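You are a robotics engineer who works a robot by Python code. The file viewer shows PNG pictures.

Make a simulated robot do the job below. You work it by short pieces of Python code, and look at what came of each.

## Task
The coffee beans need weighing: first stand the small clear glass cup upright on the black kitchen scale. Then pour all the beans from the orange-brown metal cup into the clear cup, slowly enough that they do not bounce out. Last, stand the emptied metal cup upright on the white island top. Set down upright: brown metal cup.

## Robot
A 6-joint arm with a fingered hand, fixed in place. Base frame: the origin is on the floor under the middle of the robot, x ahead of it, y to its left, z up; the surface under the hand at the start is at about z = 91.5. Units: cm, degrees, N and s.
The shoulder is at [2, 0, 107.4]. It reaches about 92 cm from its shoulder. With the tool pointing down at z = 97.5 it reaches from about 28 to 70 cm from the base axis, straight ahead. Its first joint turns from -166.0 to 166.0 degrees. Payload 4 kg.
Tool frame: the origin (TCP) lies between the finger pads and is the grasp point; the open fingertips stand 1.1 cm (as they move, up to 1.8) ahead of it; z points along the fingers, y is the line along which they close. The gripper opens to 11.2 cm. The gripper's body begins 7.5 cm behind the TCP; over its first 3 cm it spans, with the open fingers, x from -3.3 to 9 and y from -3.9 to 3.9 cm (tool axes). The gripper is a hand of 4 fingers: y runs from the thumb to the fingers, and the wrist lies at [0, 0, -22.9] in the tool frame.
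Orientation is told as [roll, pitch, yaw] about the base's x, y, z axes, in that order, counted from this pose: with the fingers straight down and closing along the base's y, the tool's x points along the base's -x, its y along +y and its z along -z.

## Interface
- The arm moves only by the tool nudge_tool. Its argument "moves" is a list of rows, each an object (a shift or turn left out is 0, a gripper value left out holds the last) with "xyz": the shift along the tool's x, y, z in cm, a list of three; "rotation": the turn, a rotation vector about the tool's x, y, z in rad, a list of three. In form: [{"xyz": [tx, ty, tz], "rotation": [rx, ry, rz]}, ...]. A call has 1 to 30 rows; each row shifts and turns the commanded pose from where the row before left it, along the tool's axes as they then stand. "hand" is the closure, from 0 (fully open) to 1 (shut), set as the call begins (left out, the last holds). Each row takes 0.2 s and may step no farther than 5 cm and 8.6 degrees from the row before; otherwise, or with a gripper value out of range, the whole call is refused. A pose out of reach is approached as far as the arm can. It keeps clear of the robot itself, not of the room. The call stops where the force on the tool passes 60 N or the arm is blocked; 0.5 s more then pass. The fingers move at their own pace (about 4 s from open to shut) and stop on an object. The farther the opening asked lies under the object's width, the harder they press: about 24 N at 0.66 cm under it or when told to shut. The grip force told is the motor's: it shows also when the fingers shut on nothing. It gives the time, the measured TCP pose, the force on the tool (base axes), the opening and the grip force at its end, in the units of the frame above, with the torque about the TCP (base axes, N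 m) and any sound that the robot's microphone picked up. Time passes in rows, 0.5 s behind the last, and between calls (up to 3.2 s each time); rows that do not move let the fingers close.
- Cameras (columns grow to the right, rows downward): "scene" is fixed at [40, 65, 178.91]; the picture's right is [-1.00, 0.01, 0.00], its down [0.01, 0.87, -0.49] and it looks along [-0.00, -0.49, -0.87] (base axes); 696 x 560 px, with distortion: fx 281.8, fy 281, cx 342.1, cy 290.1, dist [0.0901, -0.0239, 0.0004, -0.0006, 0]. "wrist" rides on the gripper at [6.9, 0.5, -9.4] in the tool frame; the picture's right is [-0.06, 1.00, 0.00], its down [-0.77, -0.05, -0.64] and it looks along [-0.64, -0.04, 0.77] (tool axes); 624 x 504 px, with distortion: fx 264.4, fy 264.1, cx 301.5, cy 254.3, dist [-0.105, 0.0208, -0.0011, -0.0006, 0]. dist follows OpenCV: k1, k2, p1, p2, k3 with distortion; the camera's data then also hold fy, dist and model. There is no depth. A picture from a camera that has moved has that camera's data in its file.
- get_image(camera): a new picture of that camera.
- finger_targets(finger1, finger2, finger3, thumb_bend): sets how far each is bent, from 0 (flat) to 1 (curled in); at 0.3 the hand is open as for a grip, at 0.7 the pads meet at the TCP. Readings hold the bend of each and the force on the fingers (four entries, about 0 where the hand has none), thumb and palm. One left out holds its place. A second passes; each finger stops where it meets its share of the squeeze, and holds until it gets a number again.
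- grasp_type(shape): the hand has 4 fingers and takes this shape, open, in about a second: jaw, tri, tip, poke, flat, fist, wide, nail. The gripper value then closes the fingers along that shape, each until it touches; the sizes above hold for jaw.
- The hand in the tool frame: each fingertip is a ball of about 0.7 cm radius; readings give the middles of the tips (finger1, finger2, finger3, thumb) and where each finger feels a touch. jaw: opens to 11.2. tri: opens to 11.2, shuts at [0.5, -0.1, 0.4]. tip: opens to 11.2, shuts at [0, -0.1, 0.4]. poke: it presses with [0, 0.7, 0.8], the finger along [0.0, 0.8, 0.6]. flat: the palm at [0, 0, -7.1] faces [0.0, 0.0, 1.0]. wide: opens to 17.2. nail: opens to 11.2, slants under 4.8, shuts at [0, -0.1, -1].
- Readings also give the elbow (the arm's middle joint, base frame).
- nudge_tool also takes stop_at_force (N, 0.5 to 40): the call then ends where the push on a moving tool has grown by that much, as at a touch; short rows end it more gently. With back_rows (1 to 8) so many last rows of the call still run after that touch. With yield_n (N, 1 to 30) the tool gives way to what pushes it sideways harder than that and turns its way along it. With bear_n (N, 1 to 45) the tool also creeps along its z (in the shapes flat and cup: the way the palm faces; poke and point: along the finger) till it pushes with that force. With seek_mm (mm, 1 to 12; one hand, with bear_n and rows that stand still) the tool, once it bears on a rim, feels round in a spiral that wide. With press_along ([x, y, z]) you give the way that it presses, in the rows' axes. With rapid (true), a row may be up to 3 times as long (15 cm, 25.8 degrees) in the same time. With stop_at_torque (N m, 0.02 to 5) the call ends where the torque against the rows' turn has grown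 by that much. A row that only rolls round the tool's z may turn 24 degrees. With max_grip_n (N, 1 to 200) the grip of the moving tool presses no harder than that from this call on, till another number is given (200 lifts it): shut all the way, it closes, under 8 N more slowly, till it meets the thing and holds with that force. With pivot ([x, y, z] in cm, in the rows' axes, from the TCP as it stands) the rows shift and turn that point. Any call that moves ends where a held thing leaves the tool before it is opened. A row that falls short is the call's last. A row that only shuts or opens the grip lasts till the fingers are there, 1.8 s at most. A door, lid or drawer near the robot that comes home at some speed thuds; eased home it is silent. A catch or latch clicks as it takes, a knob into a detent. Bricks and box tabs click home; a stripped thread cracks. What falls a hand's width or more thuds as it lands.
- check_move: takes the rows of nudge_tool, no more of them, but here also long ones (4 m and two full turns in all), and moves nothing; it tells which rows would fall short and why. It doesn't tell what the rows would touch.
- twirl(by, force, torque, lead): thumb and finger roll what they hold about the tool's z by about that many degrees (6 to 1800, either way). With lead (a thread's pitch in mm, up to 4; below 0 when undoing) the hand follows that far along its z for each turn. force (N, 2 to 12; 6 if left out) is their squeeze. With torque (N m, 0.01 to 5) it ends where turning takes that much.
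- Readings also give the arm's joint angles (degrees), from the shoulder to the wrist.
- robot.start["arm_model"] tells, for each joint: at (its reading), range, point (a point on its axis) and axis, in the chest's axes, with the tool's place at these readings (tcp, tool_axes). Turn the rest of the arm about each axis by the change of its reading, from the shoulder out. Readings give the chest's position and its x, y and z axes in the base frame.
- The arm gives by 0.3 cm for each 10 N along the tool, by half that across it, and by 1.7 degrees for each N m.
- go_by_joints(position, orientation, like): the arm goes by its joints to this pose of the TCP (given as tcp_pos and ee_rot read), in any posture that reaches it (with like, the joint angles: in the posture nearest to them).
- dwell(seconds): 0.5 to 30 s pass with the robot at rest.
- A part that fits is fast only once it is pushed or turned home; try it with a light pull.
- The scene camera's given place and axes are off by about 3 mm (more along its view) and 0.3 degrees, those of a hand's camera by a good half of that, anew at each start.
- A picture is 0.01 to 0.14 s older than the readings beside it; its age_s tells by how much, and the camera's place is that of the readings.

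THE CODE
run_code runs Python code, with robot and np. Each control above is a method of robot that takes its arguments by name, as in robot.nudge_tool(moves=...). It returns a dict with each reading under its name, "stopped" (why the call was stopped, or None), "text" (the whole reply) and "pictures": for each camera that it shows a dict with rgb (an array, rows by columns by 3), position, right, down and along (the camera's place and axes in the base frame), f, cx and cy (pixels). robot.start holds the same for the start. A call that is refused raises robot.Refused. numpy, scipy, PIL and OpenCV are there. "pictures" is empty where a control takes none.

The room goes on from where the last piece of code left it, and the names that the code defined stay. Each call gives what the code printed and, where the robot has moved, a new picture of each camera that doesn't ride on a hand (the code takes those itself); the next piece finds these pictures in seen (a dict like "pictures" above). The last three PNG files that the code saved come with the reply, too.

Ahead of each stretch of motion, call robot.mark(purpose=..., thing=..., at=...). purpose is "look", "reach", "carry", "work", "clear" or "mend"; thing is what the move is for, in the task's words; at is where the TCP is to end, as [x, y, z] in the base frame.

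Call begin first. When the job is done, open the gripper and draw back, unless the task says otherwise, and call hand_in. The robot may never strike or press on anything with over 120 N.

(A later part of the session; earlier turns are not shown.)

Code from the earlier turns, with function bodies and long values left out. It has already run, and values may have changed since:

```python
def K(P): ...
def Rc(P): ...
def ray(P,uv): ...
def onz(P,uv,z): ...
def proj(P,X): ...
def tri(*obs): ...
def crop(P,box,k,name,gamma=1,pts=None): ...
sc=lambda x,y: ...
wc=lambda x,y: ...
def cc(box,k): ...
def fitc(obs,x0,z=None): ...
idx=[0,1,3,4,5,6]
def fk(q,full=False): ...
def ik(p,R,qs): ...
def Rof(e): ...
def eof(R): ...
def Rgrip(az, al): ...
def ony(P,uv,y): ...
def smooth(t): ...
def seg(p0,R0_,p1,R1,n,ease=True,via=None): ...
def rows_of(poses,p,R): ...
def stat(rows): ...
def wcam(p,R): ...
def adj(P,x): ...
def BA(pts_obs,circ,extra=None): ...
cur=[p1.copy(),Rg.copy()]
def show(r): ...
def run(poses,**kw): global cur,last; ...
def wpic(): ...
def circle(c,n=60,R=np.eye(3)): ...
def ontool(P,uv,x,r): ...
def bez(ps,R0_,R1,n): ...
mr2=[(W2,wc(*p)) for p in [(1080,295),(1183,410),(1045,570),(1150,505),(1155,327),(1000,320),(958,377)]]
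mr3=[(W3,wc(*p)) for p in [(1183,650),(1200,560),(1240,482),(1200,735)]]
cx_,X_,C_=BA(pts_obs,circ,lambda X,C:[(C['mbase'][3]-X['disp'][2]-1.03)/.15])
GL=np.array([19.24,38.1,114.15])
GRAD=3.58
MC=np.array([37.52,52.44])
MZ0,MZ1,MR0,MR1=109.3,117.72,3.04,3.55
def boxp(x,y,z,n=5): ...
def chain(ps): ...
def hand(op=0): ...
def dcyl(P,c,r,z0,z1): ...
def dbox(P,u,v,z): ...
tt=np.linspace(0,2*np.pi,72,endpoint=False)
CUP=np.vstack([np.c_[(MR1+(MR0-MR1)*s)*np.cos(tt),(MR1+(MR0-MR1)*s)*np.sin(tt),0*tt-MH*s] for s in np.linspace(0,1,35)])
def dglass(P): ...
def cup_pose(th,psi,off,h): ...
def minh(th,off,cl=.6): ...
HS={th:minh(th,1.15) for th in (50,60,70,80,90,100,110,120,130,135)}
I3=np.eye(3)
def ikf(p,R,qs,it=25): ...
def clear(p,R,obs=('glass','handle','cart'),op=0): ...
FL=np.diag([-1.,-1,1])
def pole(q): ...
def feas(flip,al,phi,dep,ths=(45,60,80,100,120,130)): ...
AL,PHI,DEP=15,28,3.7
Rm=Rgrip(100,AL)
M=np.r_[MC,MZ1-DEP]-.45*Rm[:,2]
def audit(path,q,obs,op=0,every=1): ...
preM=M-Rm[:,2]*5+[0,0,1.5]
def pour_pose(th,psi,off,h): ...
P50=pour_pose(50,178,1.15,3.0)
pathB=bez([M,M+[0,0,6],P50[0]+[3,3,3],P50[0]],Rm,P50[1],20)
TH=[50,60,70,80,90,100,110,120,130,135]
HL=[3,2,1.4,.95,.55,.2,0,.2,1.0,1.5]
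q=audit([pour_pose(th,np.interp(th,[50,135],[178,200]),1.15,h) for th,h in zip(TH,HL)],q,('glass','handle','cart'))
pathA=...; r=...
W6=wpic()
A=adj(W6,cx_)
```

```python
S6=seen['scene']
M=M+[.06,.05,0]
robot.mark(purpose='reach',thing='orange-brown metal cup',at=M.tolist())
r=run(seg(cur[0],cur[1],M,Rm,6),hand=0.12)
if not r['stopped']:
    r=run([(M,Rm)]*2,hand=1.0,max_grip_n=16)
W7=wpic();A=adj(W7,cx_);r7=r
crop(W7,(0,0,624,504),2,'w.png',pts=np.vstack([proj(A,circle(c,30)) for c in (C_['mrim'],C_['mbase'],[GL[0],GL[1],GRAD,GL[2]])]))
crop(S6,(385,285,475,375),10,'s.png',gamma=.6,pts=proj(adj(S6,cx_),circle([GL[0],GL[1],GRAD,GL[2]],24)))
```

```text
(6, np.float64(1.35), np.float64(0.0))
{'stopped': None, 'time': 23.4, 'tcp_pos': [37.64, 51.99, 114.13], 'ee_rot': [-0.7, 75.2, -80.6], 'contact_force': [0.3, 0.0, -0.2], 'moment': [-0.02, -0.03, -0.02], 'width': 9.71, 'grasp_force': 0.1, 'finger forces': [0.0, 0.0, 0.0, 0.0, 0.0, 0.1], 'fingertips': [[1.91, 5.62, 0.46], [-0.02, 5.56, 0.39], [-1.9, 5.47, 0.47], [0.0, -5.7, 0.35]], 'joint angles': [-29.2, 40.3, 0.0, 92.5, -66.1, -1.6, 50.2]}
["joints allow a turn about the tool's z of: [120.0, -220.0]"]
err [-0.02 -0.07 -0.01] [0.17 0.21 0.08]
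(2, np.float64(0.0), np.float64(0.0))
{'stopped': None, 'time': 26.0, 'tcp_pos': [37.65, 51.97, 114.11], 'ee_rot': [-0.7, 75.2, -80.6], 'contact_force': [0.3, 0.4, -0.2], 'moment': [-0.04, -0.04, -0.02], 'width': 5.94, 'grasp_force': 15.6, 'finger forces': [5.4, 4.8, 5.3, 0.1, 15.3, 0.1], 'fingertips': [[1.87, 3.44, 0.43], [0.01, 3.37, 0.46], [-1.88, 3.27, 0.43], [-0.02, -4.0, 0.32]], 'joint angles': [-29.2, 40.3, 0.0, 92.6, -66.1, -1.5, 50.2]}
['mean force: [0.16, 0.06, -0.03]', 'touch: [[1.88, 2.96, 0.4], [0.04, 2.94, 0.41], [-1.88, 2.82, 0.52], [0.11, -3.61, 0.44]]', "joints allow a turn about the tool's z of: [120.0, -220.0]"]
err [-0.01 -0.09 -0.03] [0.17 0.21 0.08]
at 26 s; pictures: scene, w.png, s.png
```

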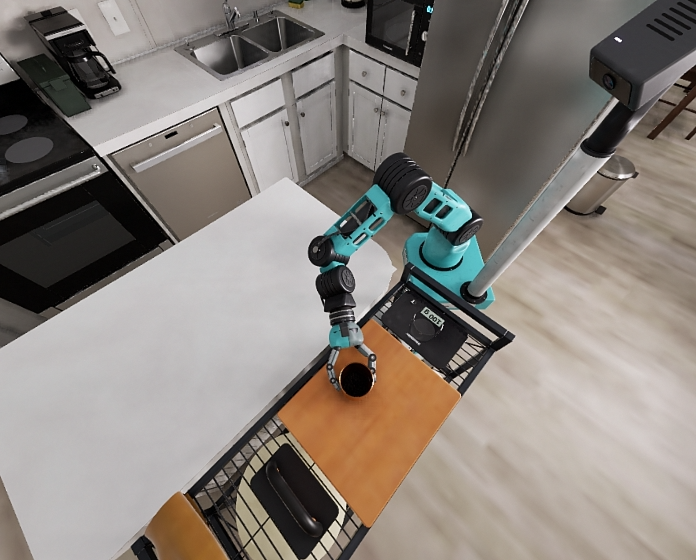

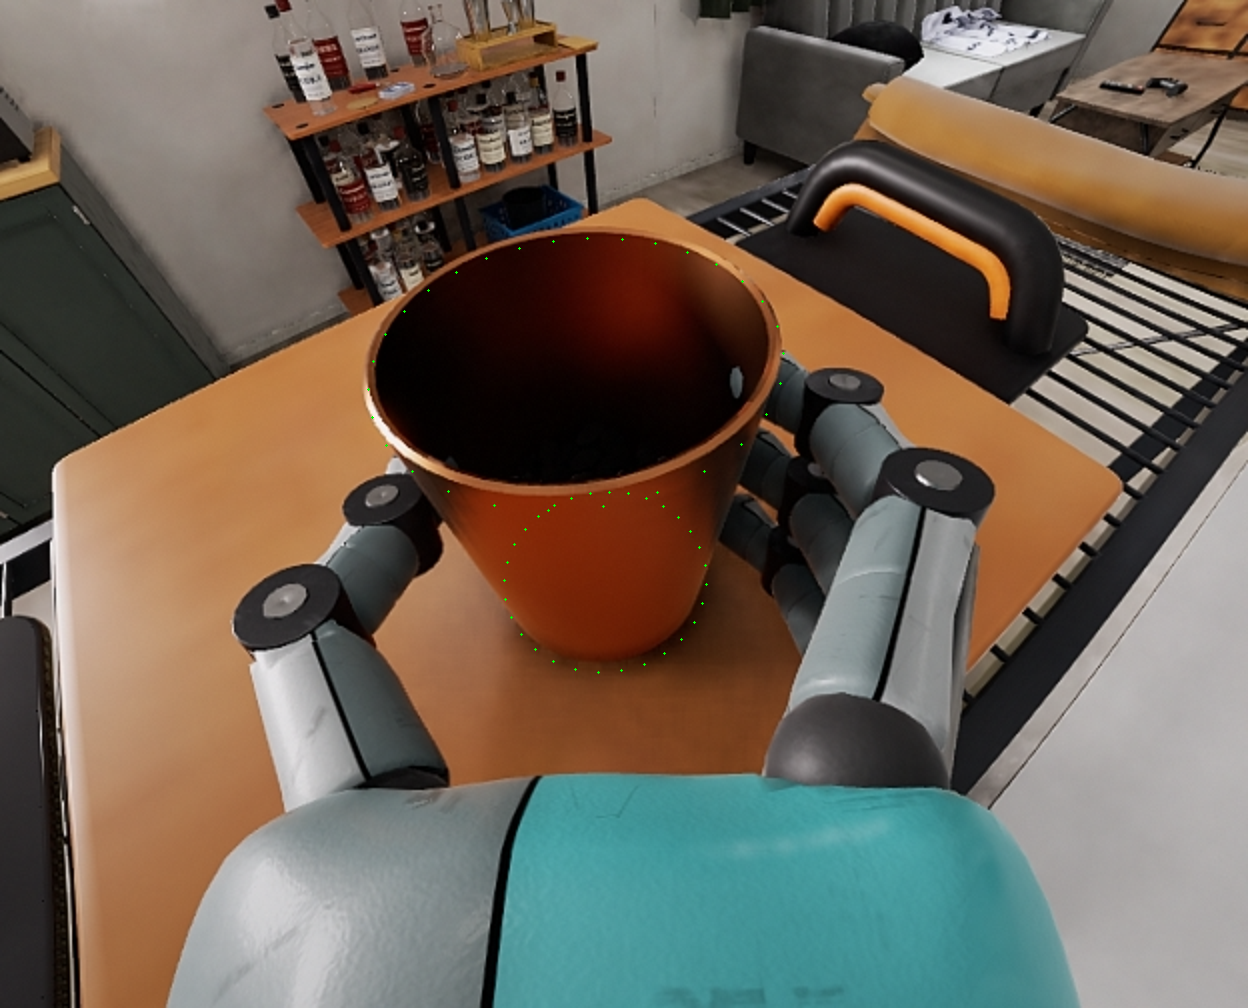

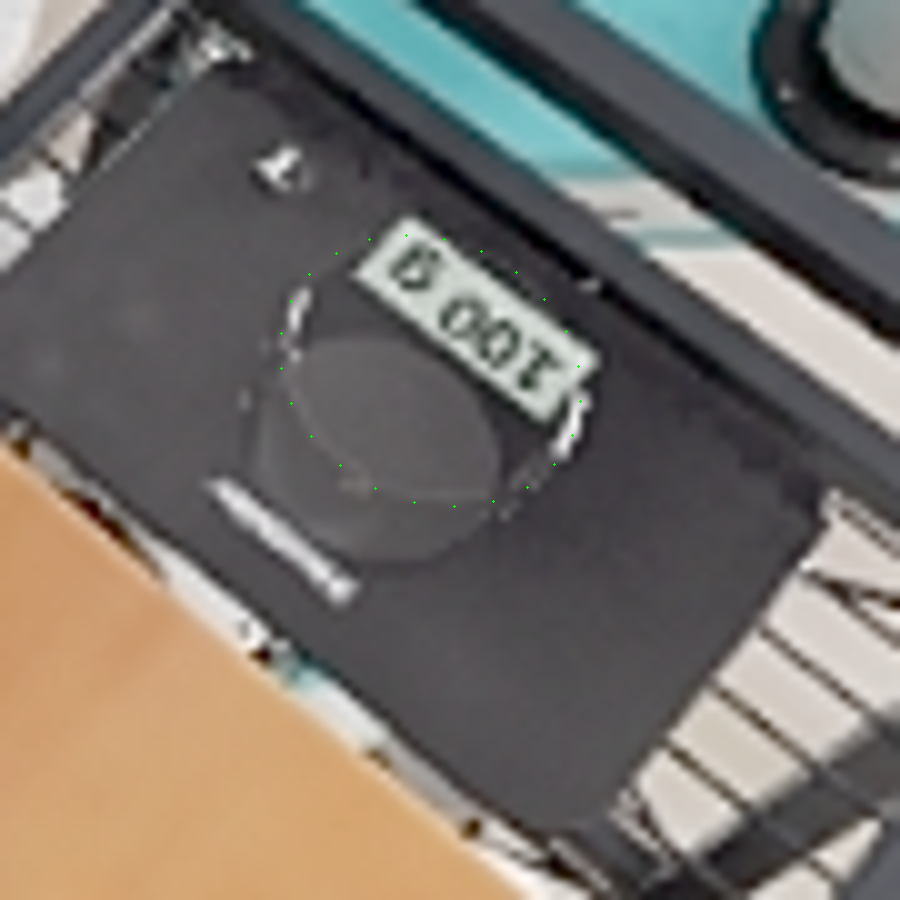

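```python
A=adj(W7,cx_)
rim7=[(590,227),(700,245),(762,290),(782,350),(755,422),(680,470),(560,496),(450,480),(385,436),(364,380),(390,312),(470,257)]
for z in (117.5,117.7,117.9): print(z,fitc([(A,wc(*p)) for p in rim7],[37,52,3.5],z))
print(fitc([(A,wc(*p)) for p in rim7]+[(adj(P,cx_),uv) for P,uv in mr2+mr3],[37,52,3.5,117.7]))
f=fitc([(A,wc(*p)) for p in rim7],[37,52,3.5],117.8)[0]
p7=np.array(r7['tcp_pos']);R7=Rof(r7['ee_rot'])
rimc=np.array([f[0],f[1],117.8]);print('rim centre in tool',R7.T@(rimc-p7))
RIM_T=R7.T@(rimc-p7);RIM_T[1]=(RIM_T[1]-.33)/2
def pour_pose(th,psi,off,h):
    Rg0=Rgrip(psi-PHI,AL);c,Rt=cup_pose(th,psi,off,h);R=Rt@Rg0;return c-R@RIM_T,R
P50=pour_pose(50,178,1.15,3.0)
pathB=bez([M,M+[0,0,6],P50[0]+[3,3,3],P50[0]],Rm,P50[1],24)
def cup_pts(p,R):
    ax=Rgrip(0,AL);return p+R@RIM_T+CUP@ax@R.T
print([(round(dglass(cup_pts(*x)).min(),1),round(cup_pts(*x)[:,2].min(),1)) for x in pathB])
rows=rows_of(pathB,*cur);print(stat(rows))
t=robot.check_move(moves=rows)['text'];print(t)
t2=robot.check_move(moves=rows_of(pathB[3::4]+[pour_pose(th,np.interp(th,[50,135],[178,200]),1.15,h) for th,h in zip(TH,HL)],*cur))['text'];print(t2)
if t.startswith('every') and t2.startswith('every'):
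    robot.mark(purpose='carry',thing='orange-brown metal cup',at=P50[0].tolist())
    r=run(pathB)
def look(name='w.png',gamma=.65):
    Wn=wpic();A=adj(Wn,cx_);p=np.array(last['tcp_pos']);R=Rof(last['ee_rot'])
    crop(Wn,(0,0,624,504),2,name,gamma=gamma,pts=np.vstack([proj(A,cup_pts(p,R)[:72:2]),proj(A,circle([GL[0],GL[1],GRAD,GL[2]],36))]))
    Sn=robot.get_image(camera='scene')['pictures']['scene']
    crop(Sn,(350,230,510,390),6,'s.png',gamma=.7)
    return Wn,Sn
W8,S8=look()
```

```text
117.5 (array([37.34, 53.1 ,  3.81]), np.float64(0.08856947960880213))
117.7 (array([37.42, 52.83,  3.68]), np.float64(0.08557806459602846))
117.9 (array([37.49, 52.57,  3.55]), np.float64(0.08258664959252204))
(array([ 37.46,  52.56,   3.53, 117.89]), np.float64(0.16186153869655984))
rim centre in tool [ 3.76 -0.07 -0.22]
[(np.float64(16.4), np.float64(109.5)), (np.float64(16.4), np.float64(109.8)), (np.float64(16.3), np.float64(110.3)), (np.float64(16.1), np.float64(110.9)), (np.float64(15.7), np.float64(111.5)), (np.float64(15.2), np.float64(112.1)), (np.float64(14.4), np.float64(112.6)), (np.float64(13.5), np.float64(113.0)), (np.float64(12.6), np.float64(113.3)), (np.float64(11.5), np.float64(113.5)), (np.float64(10.4), np.float64(113.6)), (np.float64(9.3), np.float64(113.7)), (np.float64(8.2), np.float64(113.7)), (np.float64(7.1), np.float64(113.7)), (np.float64(6.1), np.float64(113.7)), (np.float64(5.1), np.float64(113.6)), (np.float64(4.2), np.float64(113.5)), (np.float64(3.4), np.float64(113.3)), (np.float64(2.7), np.float64(113.1)), (np.float64(2.2), np.float64(112.8)), (np.float64(1.7), np.float64(112.6)), (np.float64(1.3), np.float64(112.4)), (np.float64(1.1), np.float64(112.2)), (np.float64(1.0), np.float64(112.1))]
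(24, np.float64(1.33), np.float64(6.47))
every row is in reach
fingertips at the last pose, as now bent (base frame): [[25.4, 41.2, 119.8], [27.0, 40.8, 118.9], [28.6, 40.4, 118.1], [24.5, 34.2, 116.3]]
every row is in reach
fingertips at the last pose, as now bent (base frame): [[17.1, 40.8, 120.7], [18.2, 40.9, 122.2], [19.2, 40.9, 123.8], [22.7, 35.4, 119.8]]
(24, np.float64(1.33), np.float64(6.47))
{'stopped': None, 'time': 31.1, 'tcp_pos': [25.96, 37.62, 118.04], 'ee_rot': [23.7, 26.7, -10.0], 'contact_force': [0.3, -0.3, -0.6], 'moment': [0.04, 0.05, 0.0], 'width': 5.91, 'grasp_force': 15.6, 'finger forces': [5.4, 4.9, 5.2, 0.0, 15.9, 0.0], 'fingertips': [[1.87, 3.44, 0.43], [0.01, 3.37, 0.46], [-1.95, 3.32, 0.46], [-0.02, -4.0, 0.32]], 'joint angles': [-30.7, 18.4, 0.0, 93.9, -65.2, 50.8, 14.6]}
['touch: [[1.86, 2.95, 0.42], [0.0, 2.99, 0.35], [-1.89, 2.81, 0.62], [0.17, -3.58, 0.46]]', "joints allow a turn about the tool's z of: [150.0, -180.0]"]
err [-0.02 -0.06 -0.05] [ 0.05  0.22 -0.2 ]
at 31 s; pictures: scene, w.png, s.png
```

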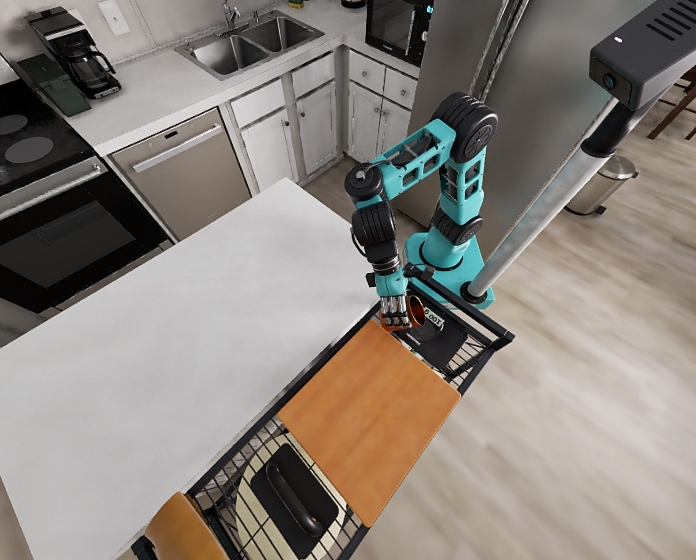

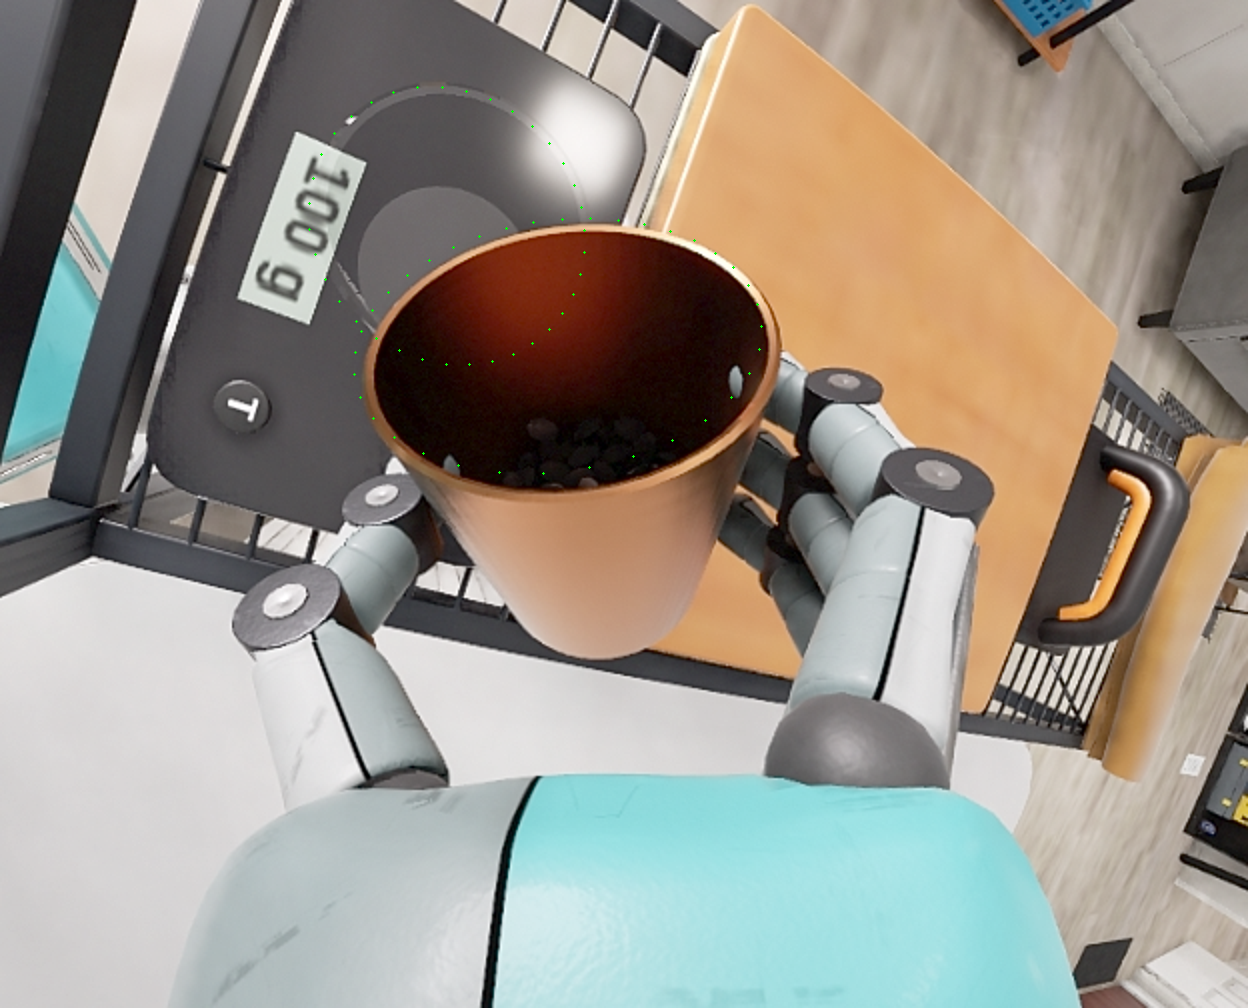

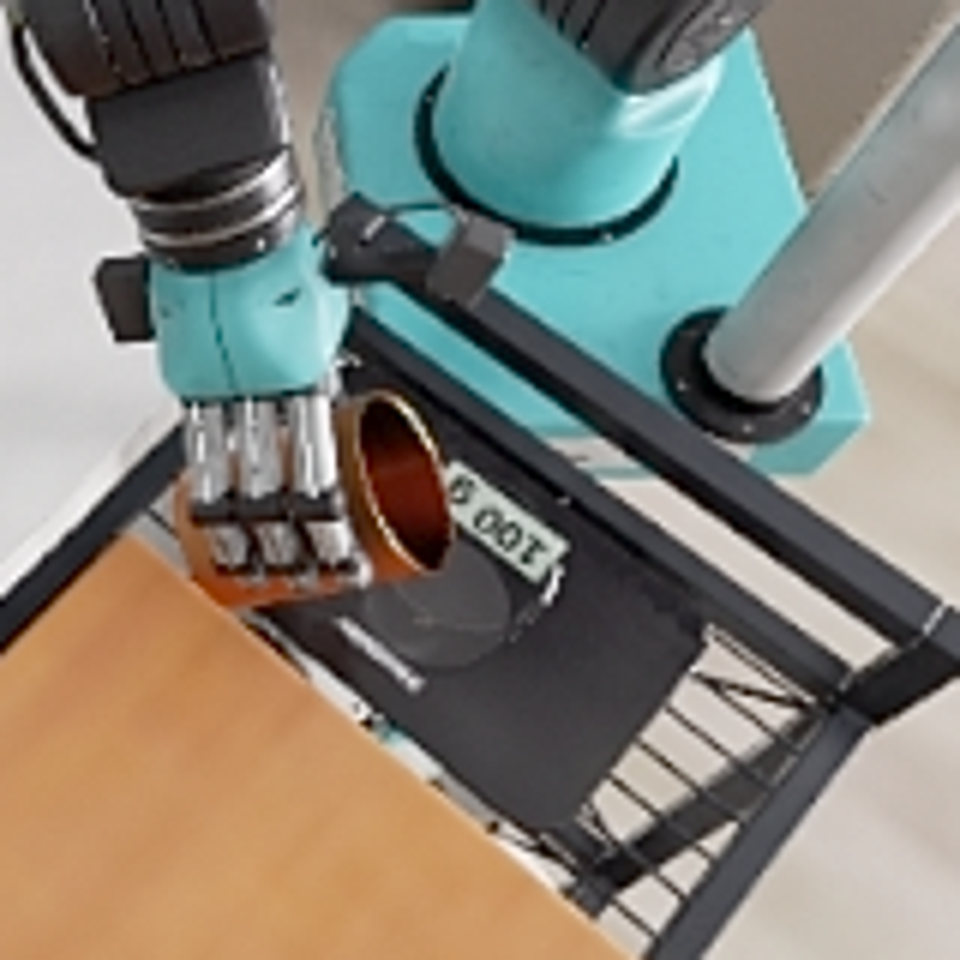

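```python
from scipy.interpolate import PchipInterpolator as PC
RIM_T=np.array([3.79,-.1,-.3])
hl=PC(TH,[3,2.05,1.45,1.0,.6,.25,.05,.2,1.0,1.5])
def pp(th): return pour_pose(th,np.interp(th,[50,135],[178,200]),1.15,float(hl(th)))
ths=np.r_[51.5,np.arange(54,70,2.5),71,73,np.arange(74.5,88.1,1.25)]
robot.mark(purpose='work',thing='pour the coffee beans from the orange-brown metal cup into the clear cup',at=pp(125)[0].tolist())
r=run([pp(t) for t in ths]);th_now=ths[-1];print(th_now)
W9,S9=look()
```

```text
(21, np.float64(0.15), np.float64(2.58))
{'stopped': None, 'time': 35.6, 'tcp_pos': [24.37, 38.56, 118.76], 'ee_rot': [28.4, -10.3, 0.5], 'contact_force': [-0.4, 0.0, -1.4], 'moment': [-0.01, -0.02, -0.03], 'width': 5.93, 'grasp_force': 15.8, 'finger forces': [5.4, 5.0, 5.2, 0.0, 16.1, 0.0], 'fingertips': [[1.87, 3.44, 0.43], [0.01, 3.37, 0.46], [-1.95, 3.32, 0.46], [-0.02, -4.0, 0.32]], 'joint angles': [-52.7, 0.7, 0.0, 111.1, -12.5, 39.0, -29.9]}
['touch: [[1.93, 3.04, 0.48], [-0.04, 2.94, 0.35], [-1.86, 2.79, 0.59], [0.13, -3.61, 0.46]]', "joints allow a turn about the tool's z of: [200.0, -140.0]"]
err [ 0.04  0.02 -0.11] [-0.05 -0.07  0.01]
87.0
at 36 s; pictures: scene, w.png, s.png
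```

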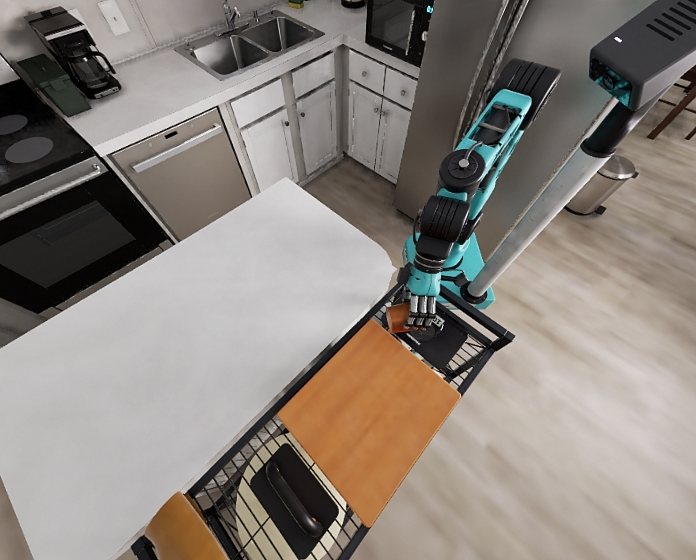

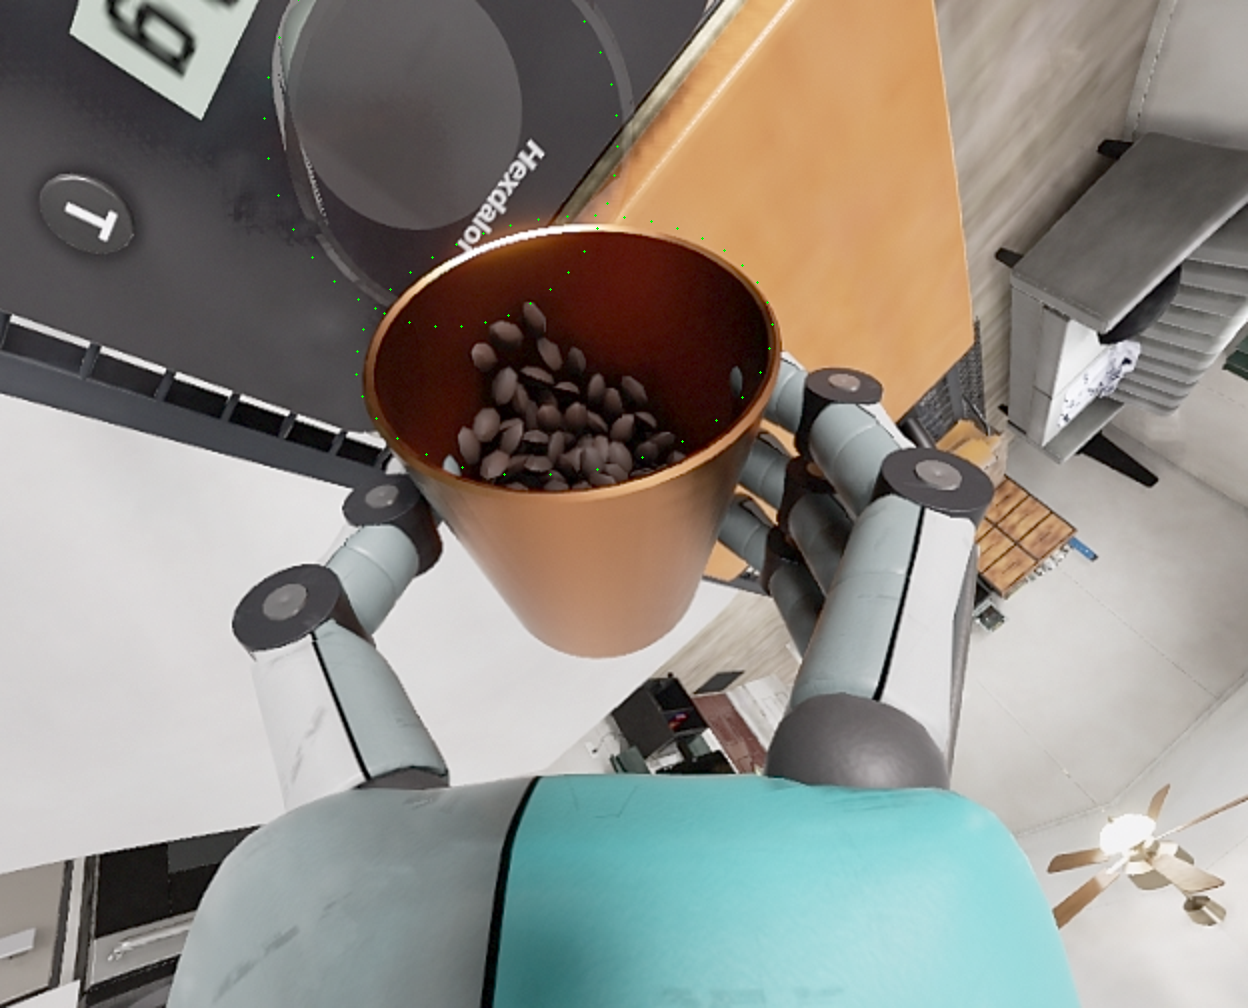

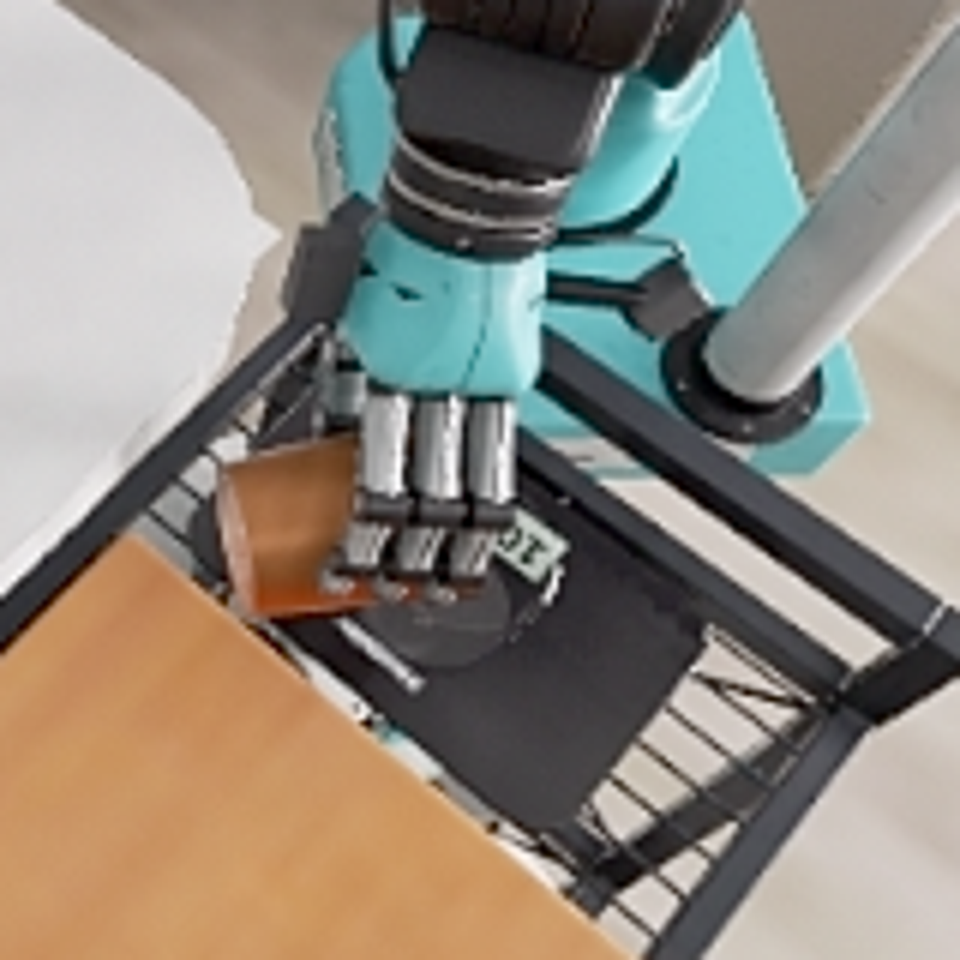

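```python
ths=np.linspace(th_now,105,25)[1:]
r=run([pp(t) for t in ths]);th_now=ths[-1]
W10,S10=look()
```

```text
(24, np.float64(0.07), np.float64(0.77))
{'stopped': None, 'time': 41.7, 'tcp_pos': [23.02, 38.57, 119.26], 'ee_rot': [31.3, -28.0, 4.0], 'contact_force': [0.5, 0.3, -1.0], 'moment': [-0.01, 0.02, 0.0], 'width': 5.92, 'grasp_force': 15.9, 'finger forces': [5.7, 5.2, 5.3, 0.1, 16.7, 0.0], 'fingertips': [[1.87, 3.44, 0.43], [0.01, 3.37, 0.46], [-1.92, 3.26, 0.36], [-0.02, -4.0, 0.32]], 'joint angles': [-66.0, -4.9, 0.0, 121.2, 6.9, 22.9, -41.0]}
['touch: [[1.94, 2.97, 0.48], [-0.06, 3.02, 0.48], [-1.88, 2.78, 0.58], [0.05, -3.64, 0.38]]', "joints allow a turn about the tool's z of: [210.0, -130.0]"]
err [ 0.14 -0.08 -0.04] [ 0.32  0.11 -0.15]
at 42 s; pictures: scene, w.png, s.png
```

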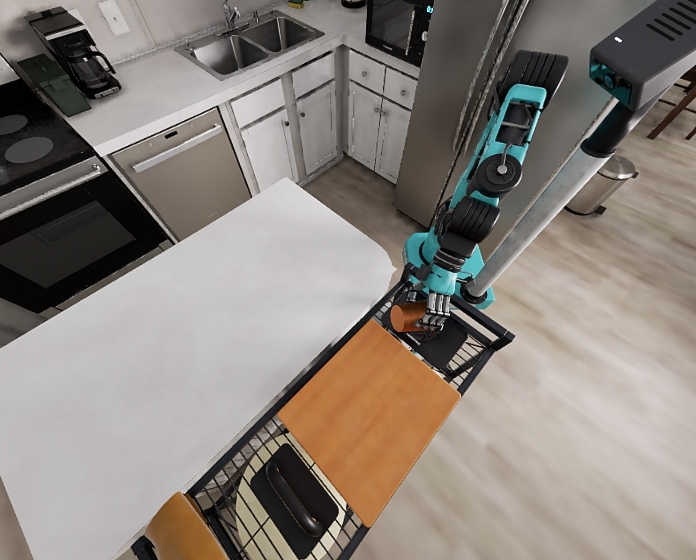

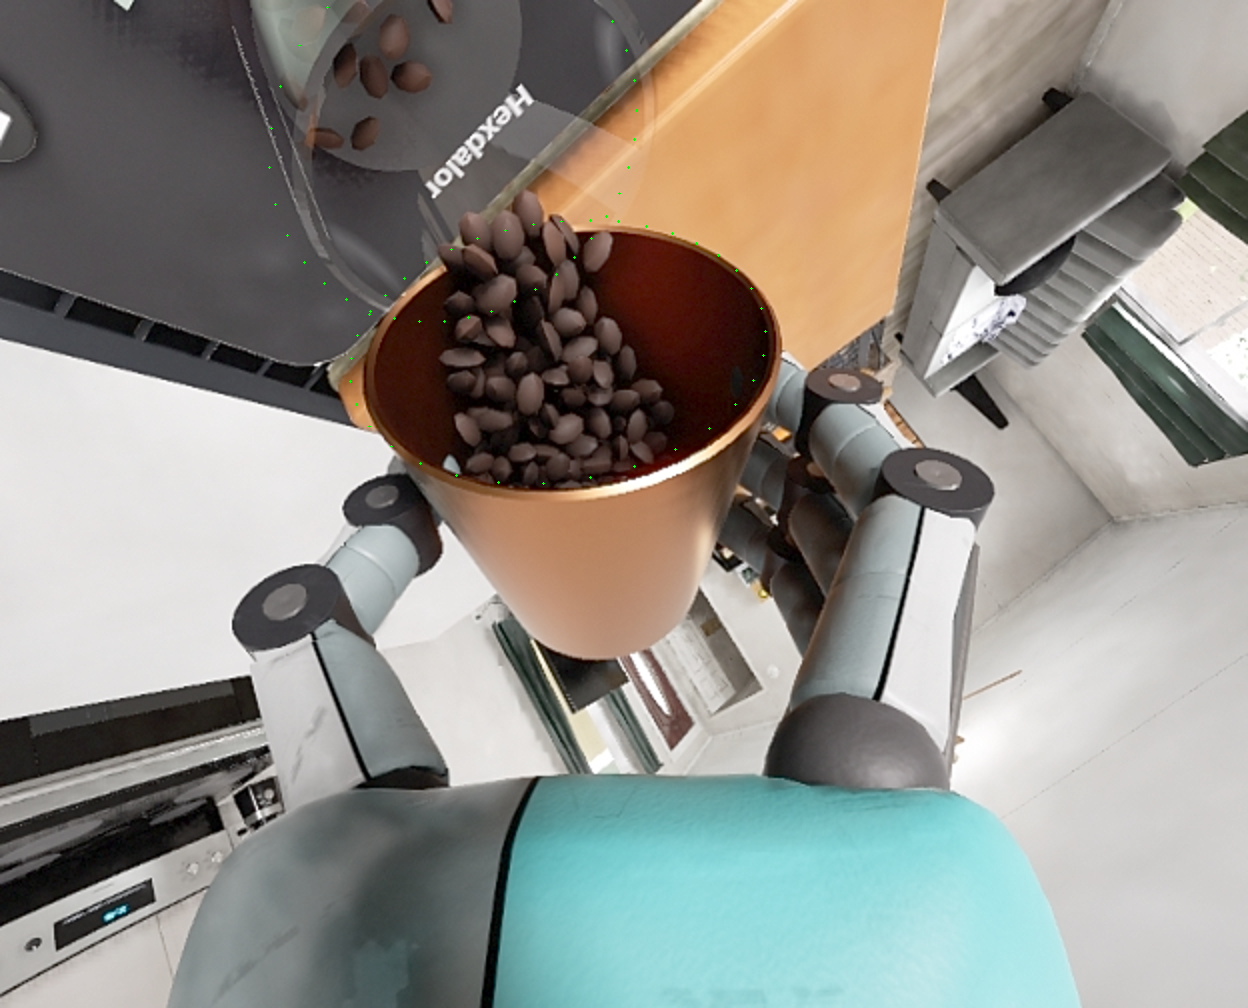

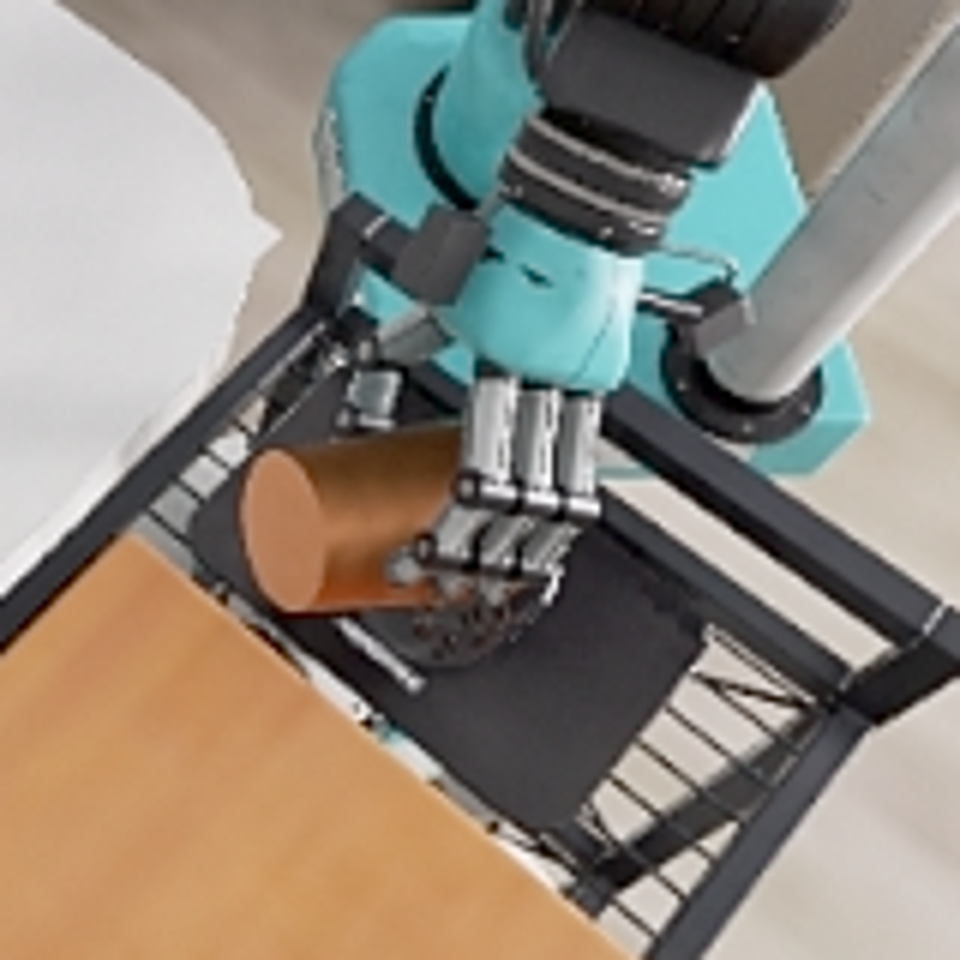

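```python
ths=np.linspace(th_now,118,27)[1:]
r=run([pp(t) for t in ths]);th_now=ths[-1]
W11,S11=look()
```

```text
(26, np.float64(0.05), np.float64(0.52))
{'stopped': None, 'time': 50.0, 'tcp_pos': [21.84, 38.34, 119.7], 'ee_rot': [33.3, -40.8, 6.3], 'contact_force': [0.0, -0.3, -0.3], 'moment': [0.01, 0.01, -0.03], 'width': 5.92, 'grasp_force': 15.2, 'finger forces': [5.7, 5.2, 5.3, 0.0, 16.8, 0.0], 'fingertips': [[1.87, 3.44, 0.43], [0.01, 3.37, 0.46], [-1.92, 3.26, 0.36], [-0.02, -4.0, 0.32]], 'joint angles': [-76.0, -7.5, 0.0, 128.9, 19.1, 10.0, -44.7]}
['touch: [[1.87, 3.03, 0.41], [-0.03, 3.07, 0.44], [-1.9, 2.75, 0.63], [0.12, -3.59, 0.42]]', "joints allow a turn about the tool's z of: [210.0, -120.0]"]
err [ 0.15 -0.2  -0.07] [-0.    0.14 -0.03]
at 50 s; pictures: scene, w.png, s.png
```

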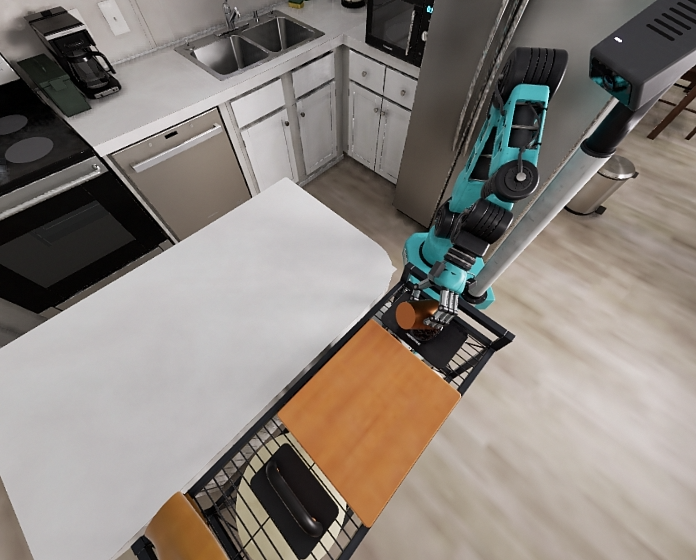

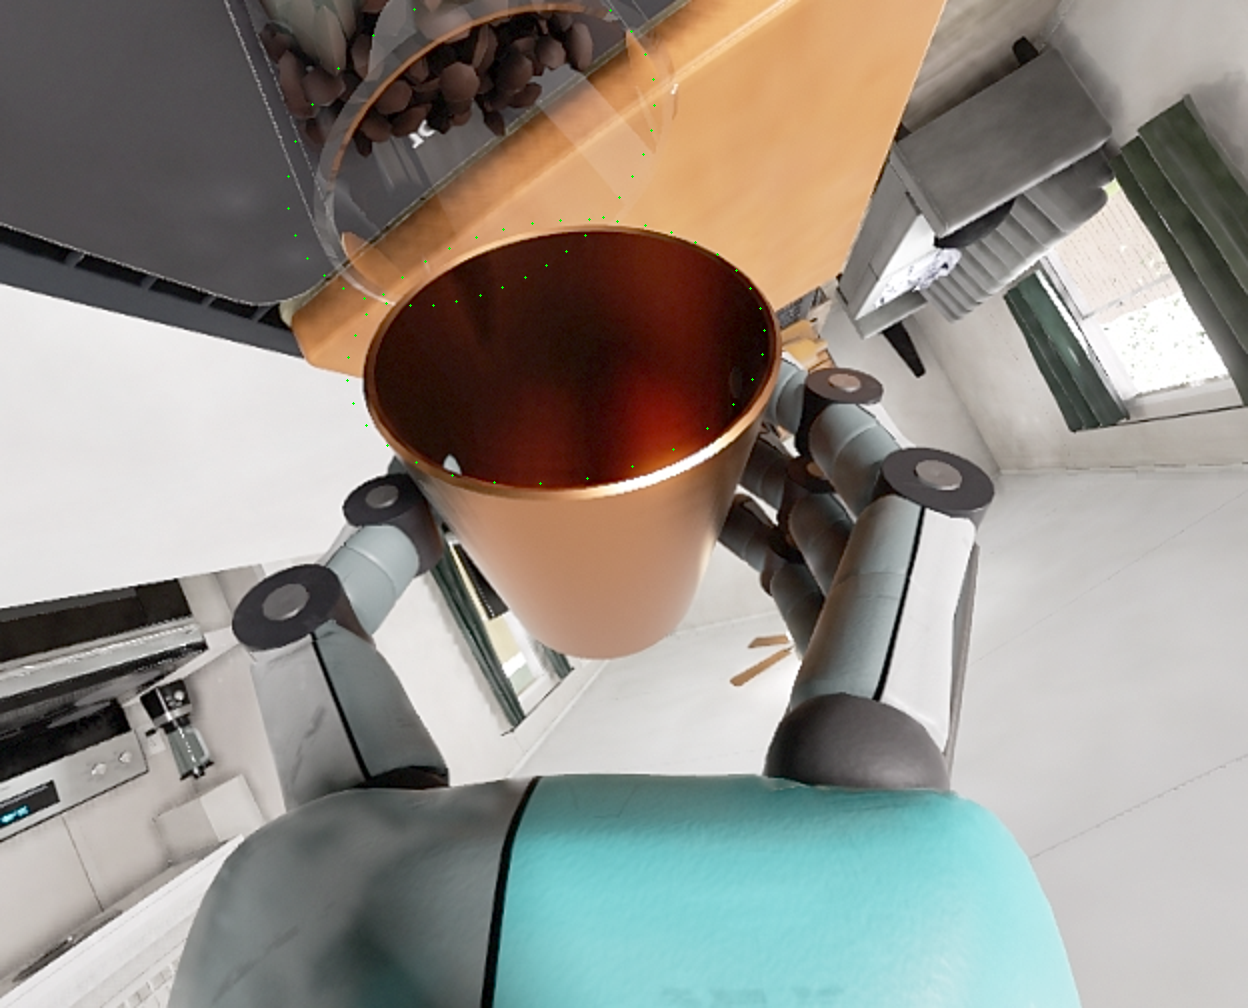

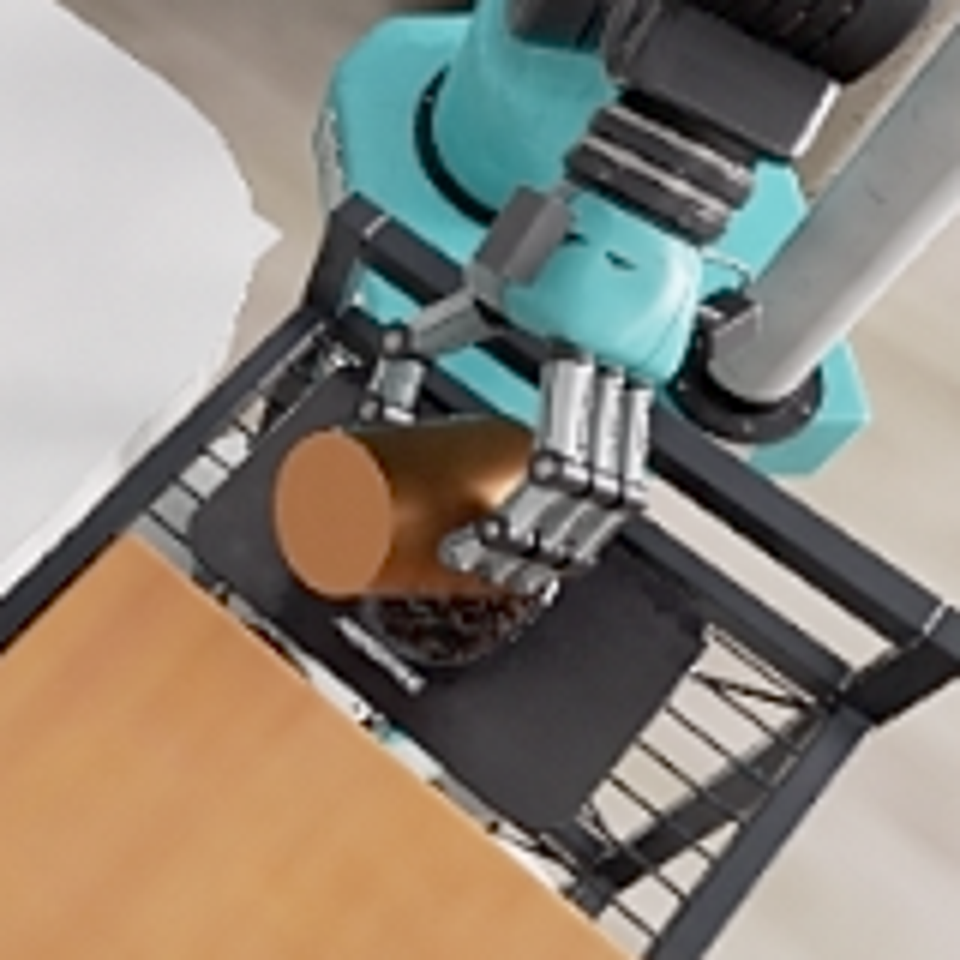

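```python
A=adj(W11,cx_);p=np.array(last['tcp_pos']);R=Rof(last['ee_rot'])
ring=lambda d,rr:p+R@RIM_T+np.c_[rr*np.cos(tt),rr*np.sin(tt),0*tt-d]@Rgrip(0,AL)@R.T
crop(W11,(170,100,400,290),5,'w.png',gamma=.5,pts=np.vstack([proj(A,ring(8.2,2.85)),proj(A,ring(7.2,2.9)[[5,6]])]))
print(clear(*pp(125)),clear(*pp(127)))
```

```text
(3.0, 'cam', 'handle') (2.8, 'cam', 'handle')
at 50 s; pictures: w.png
```

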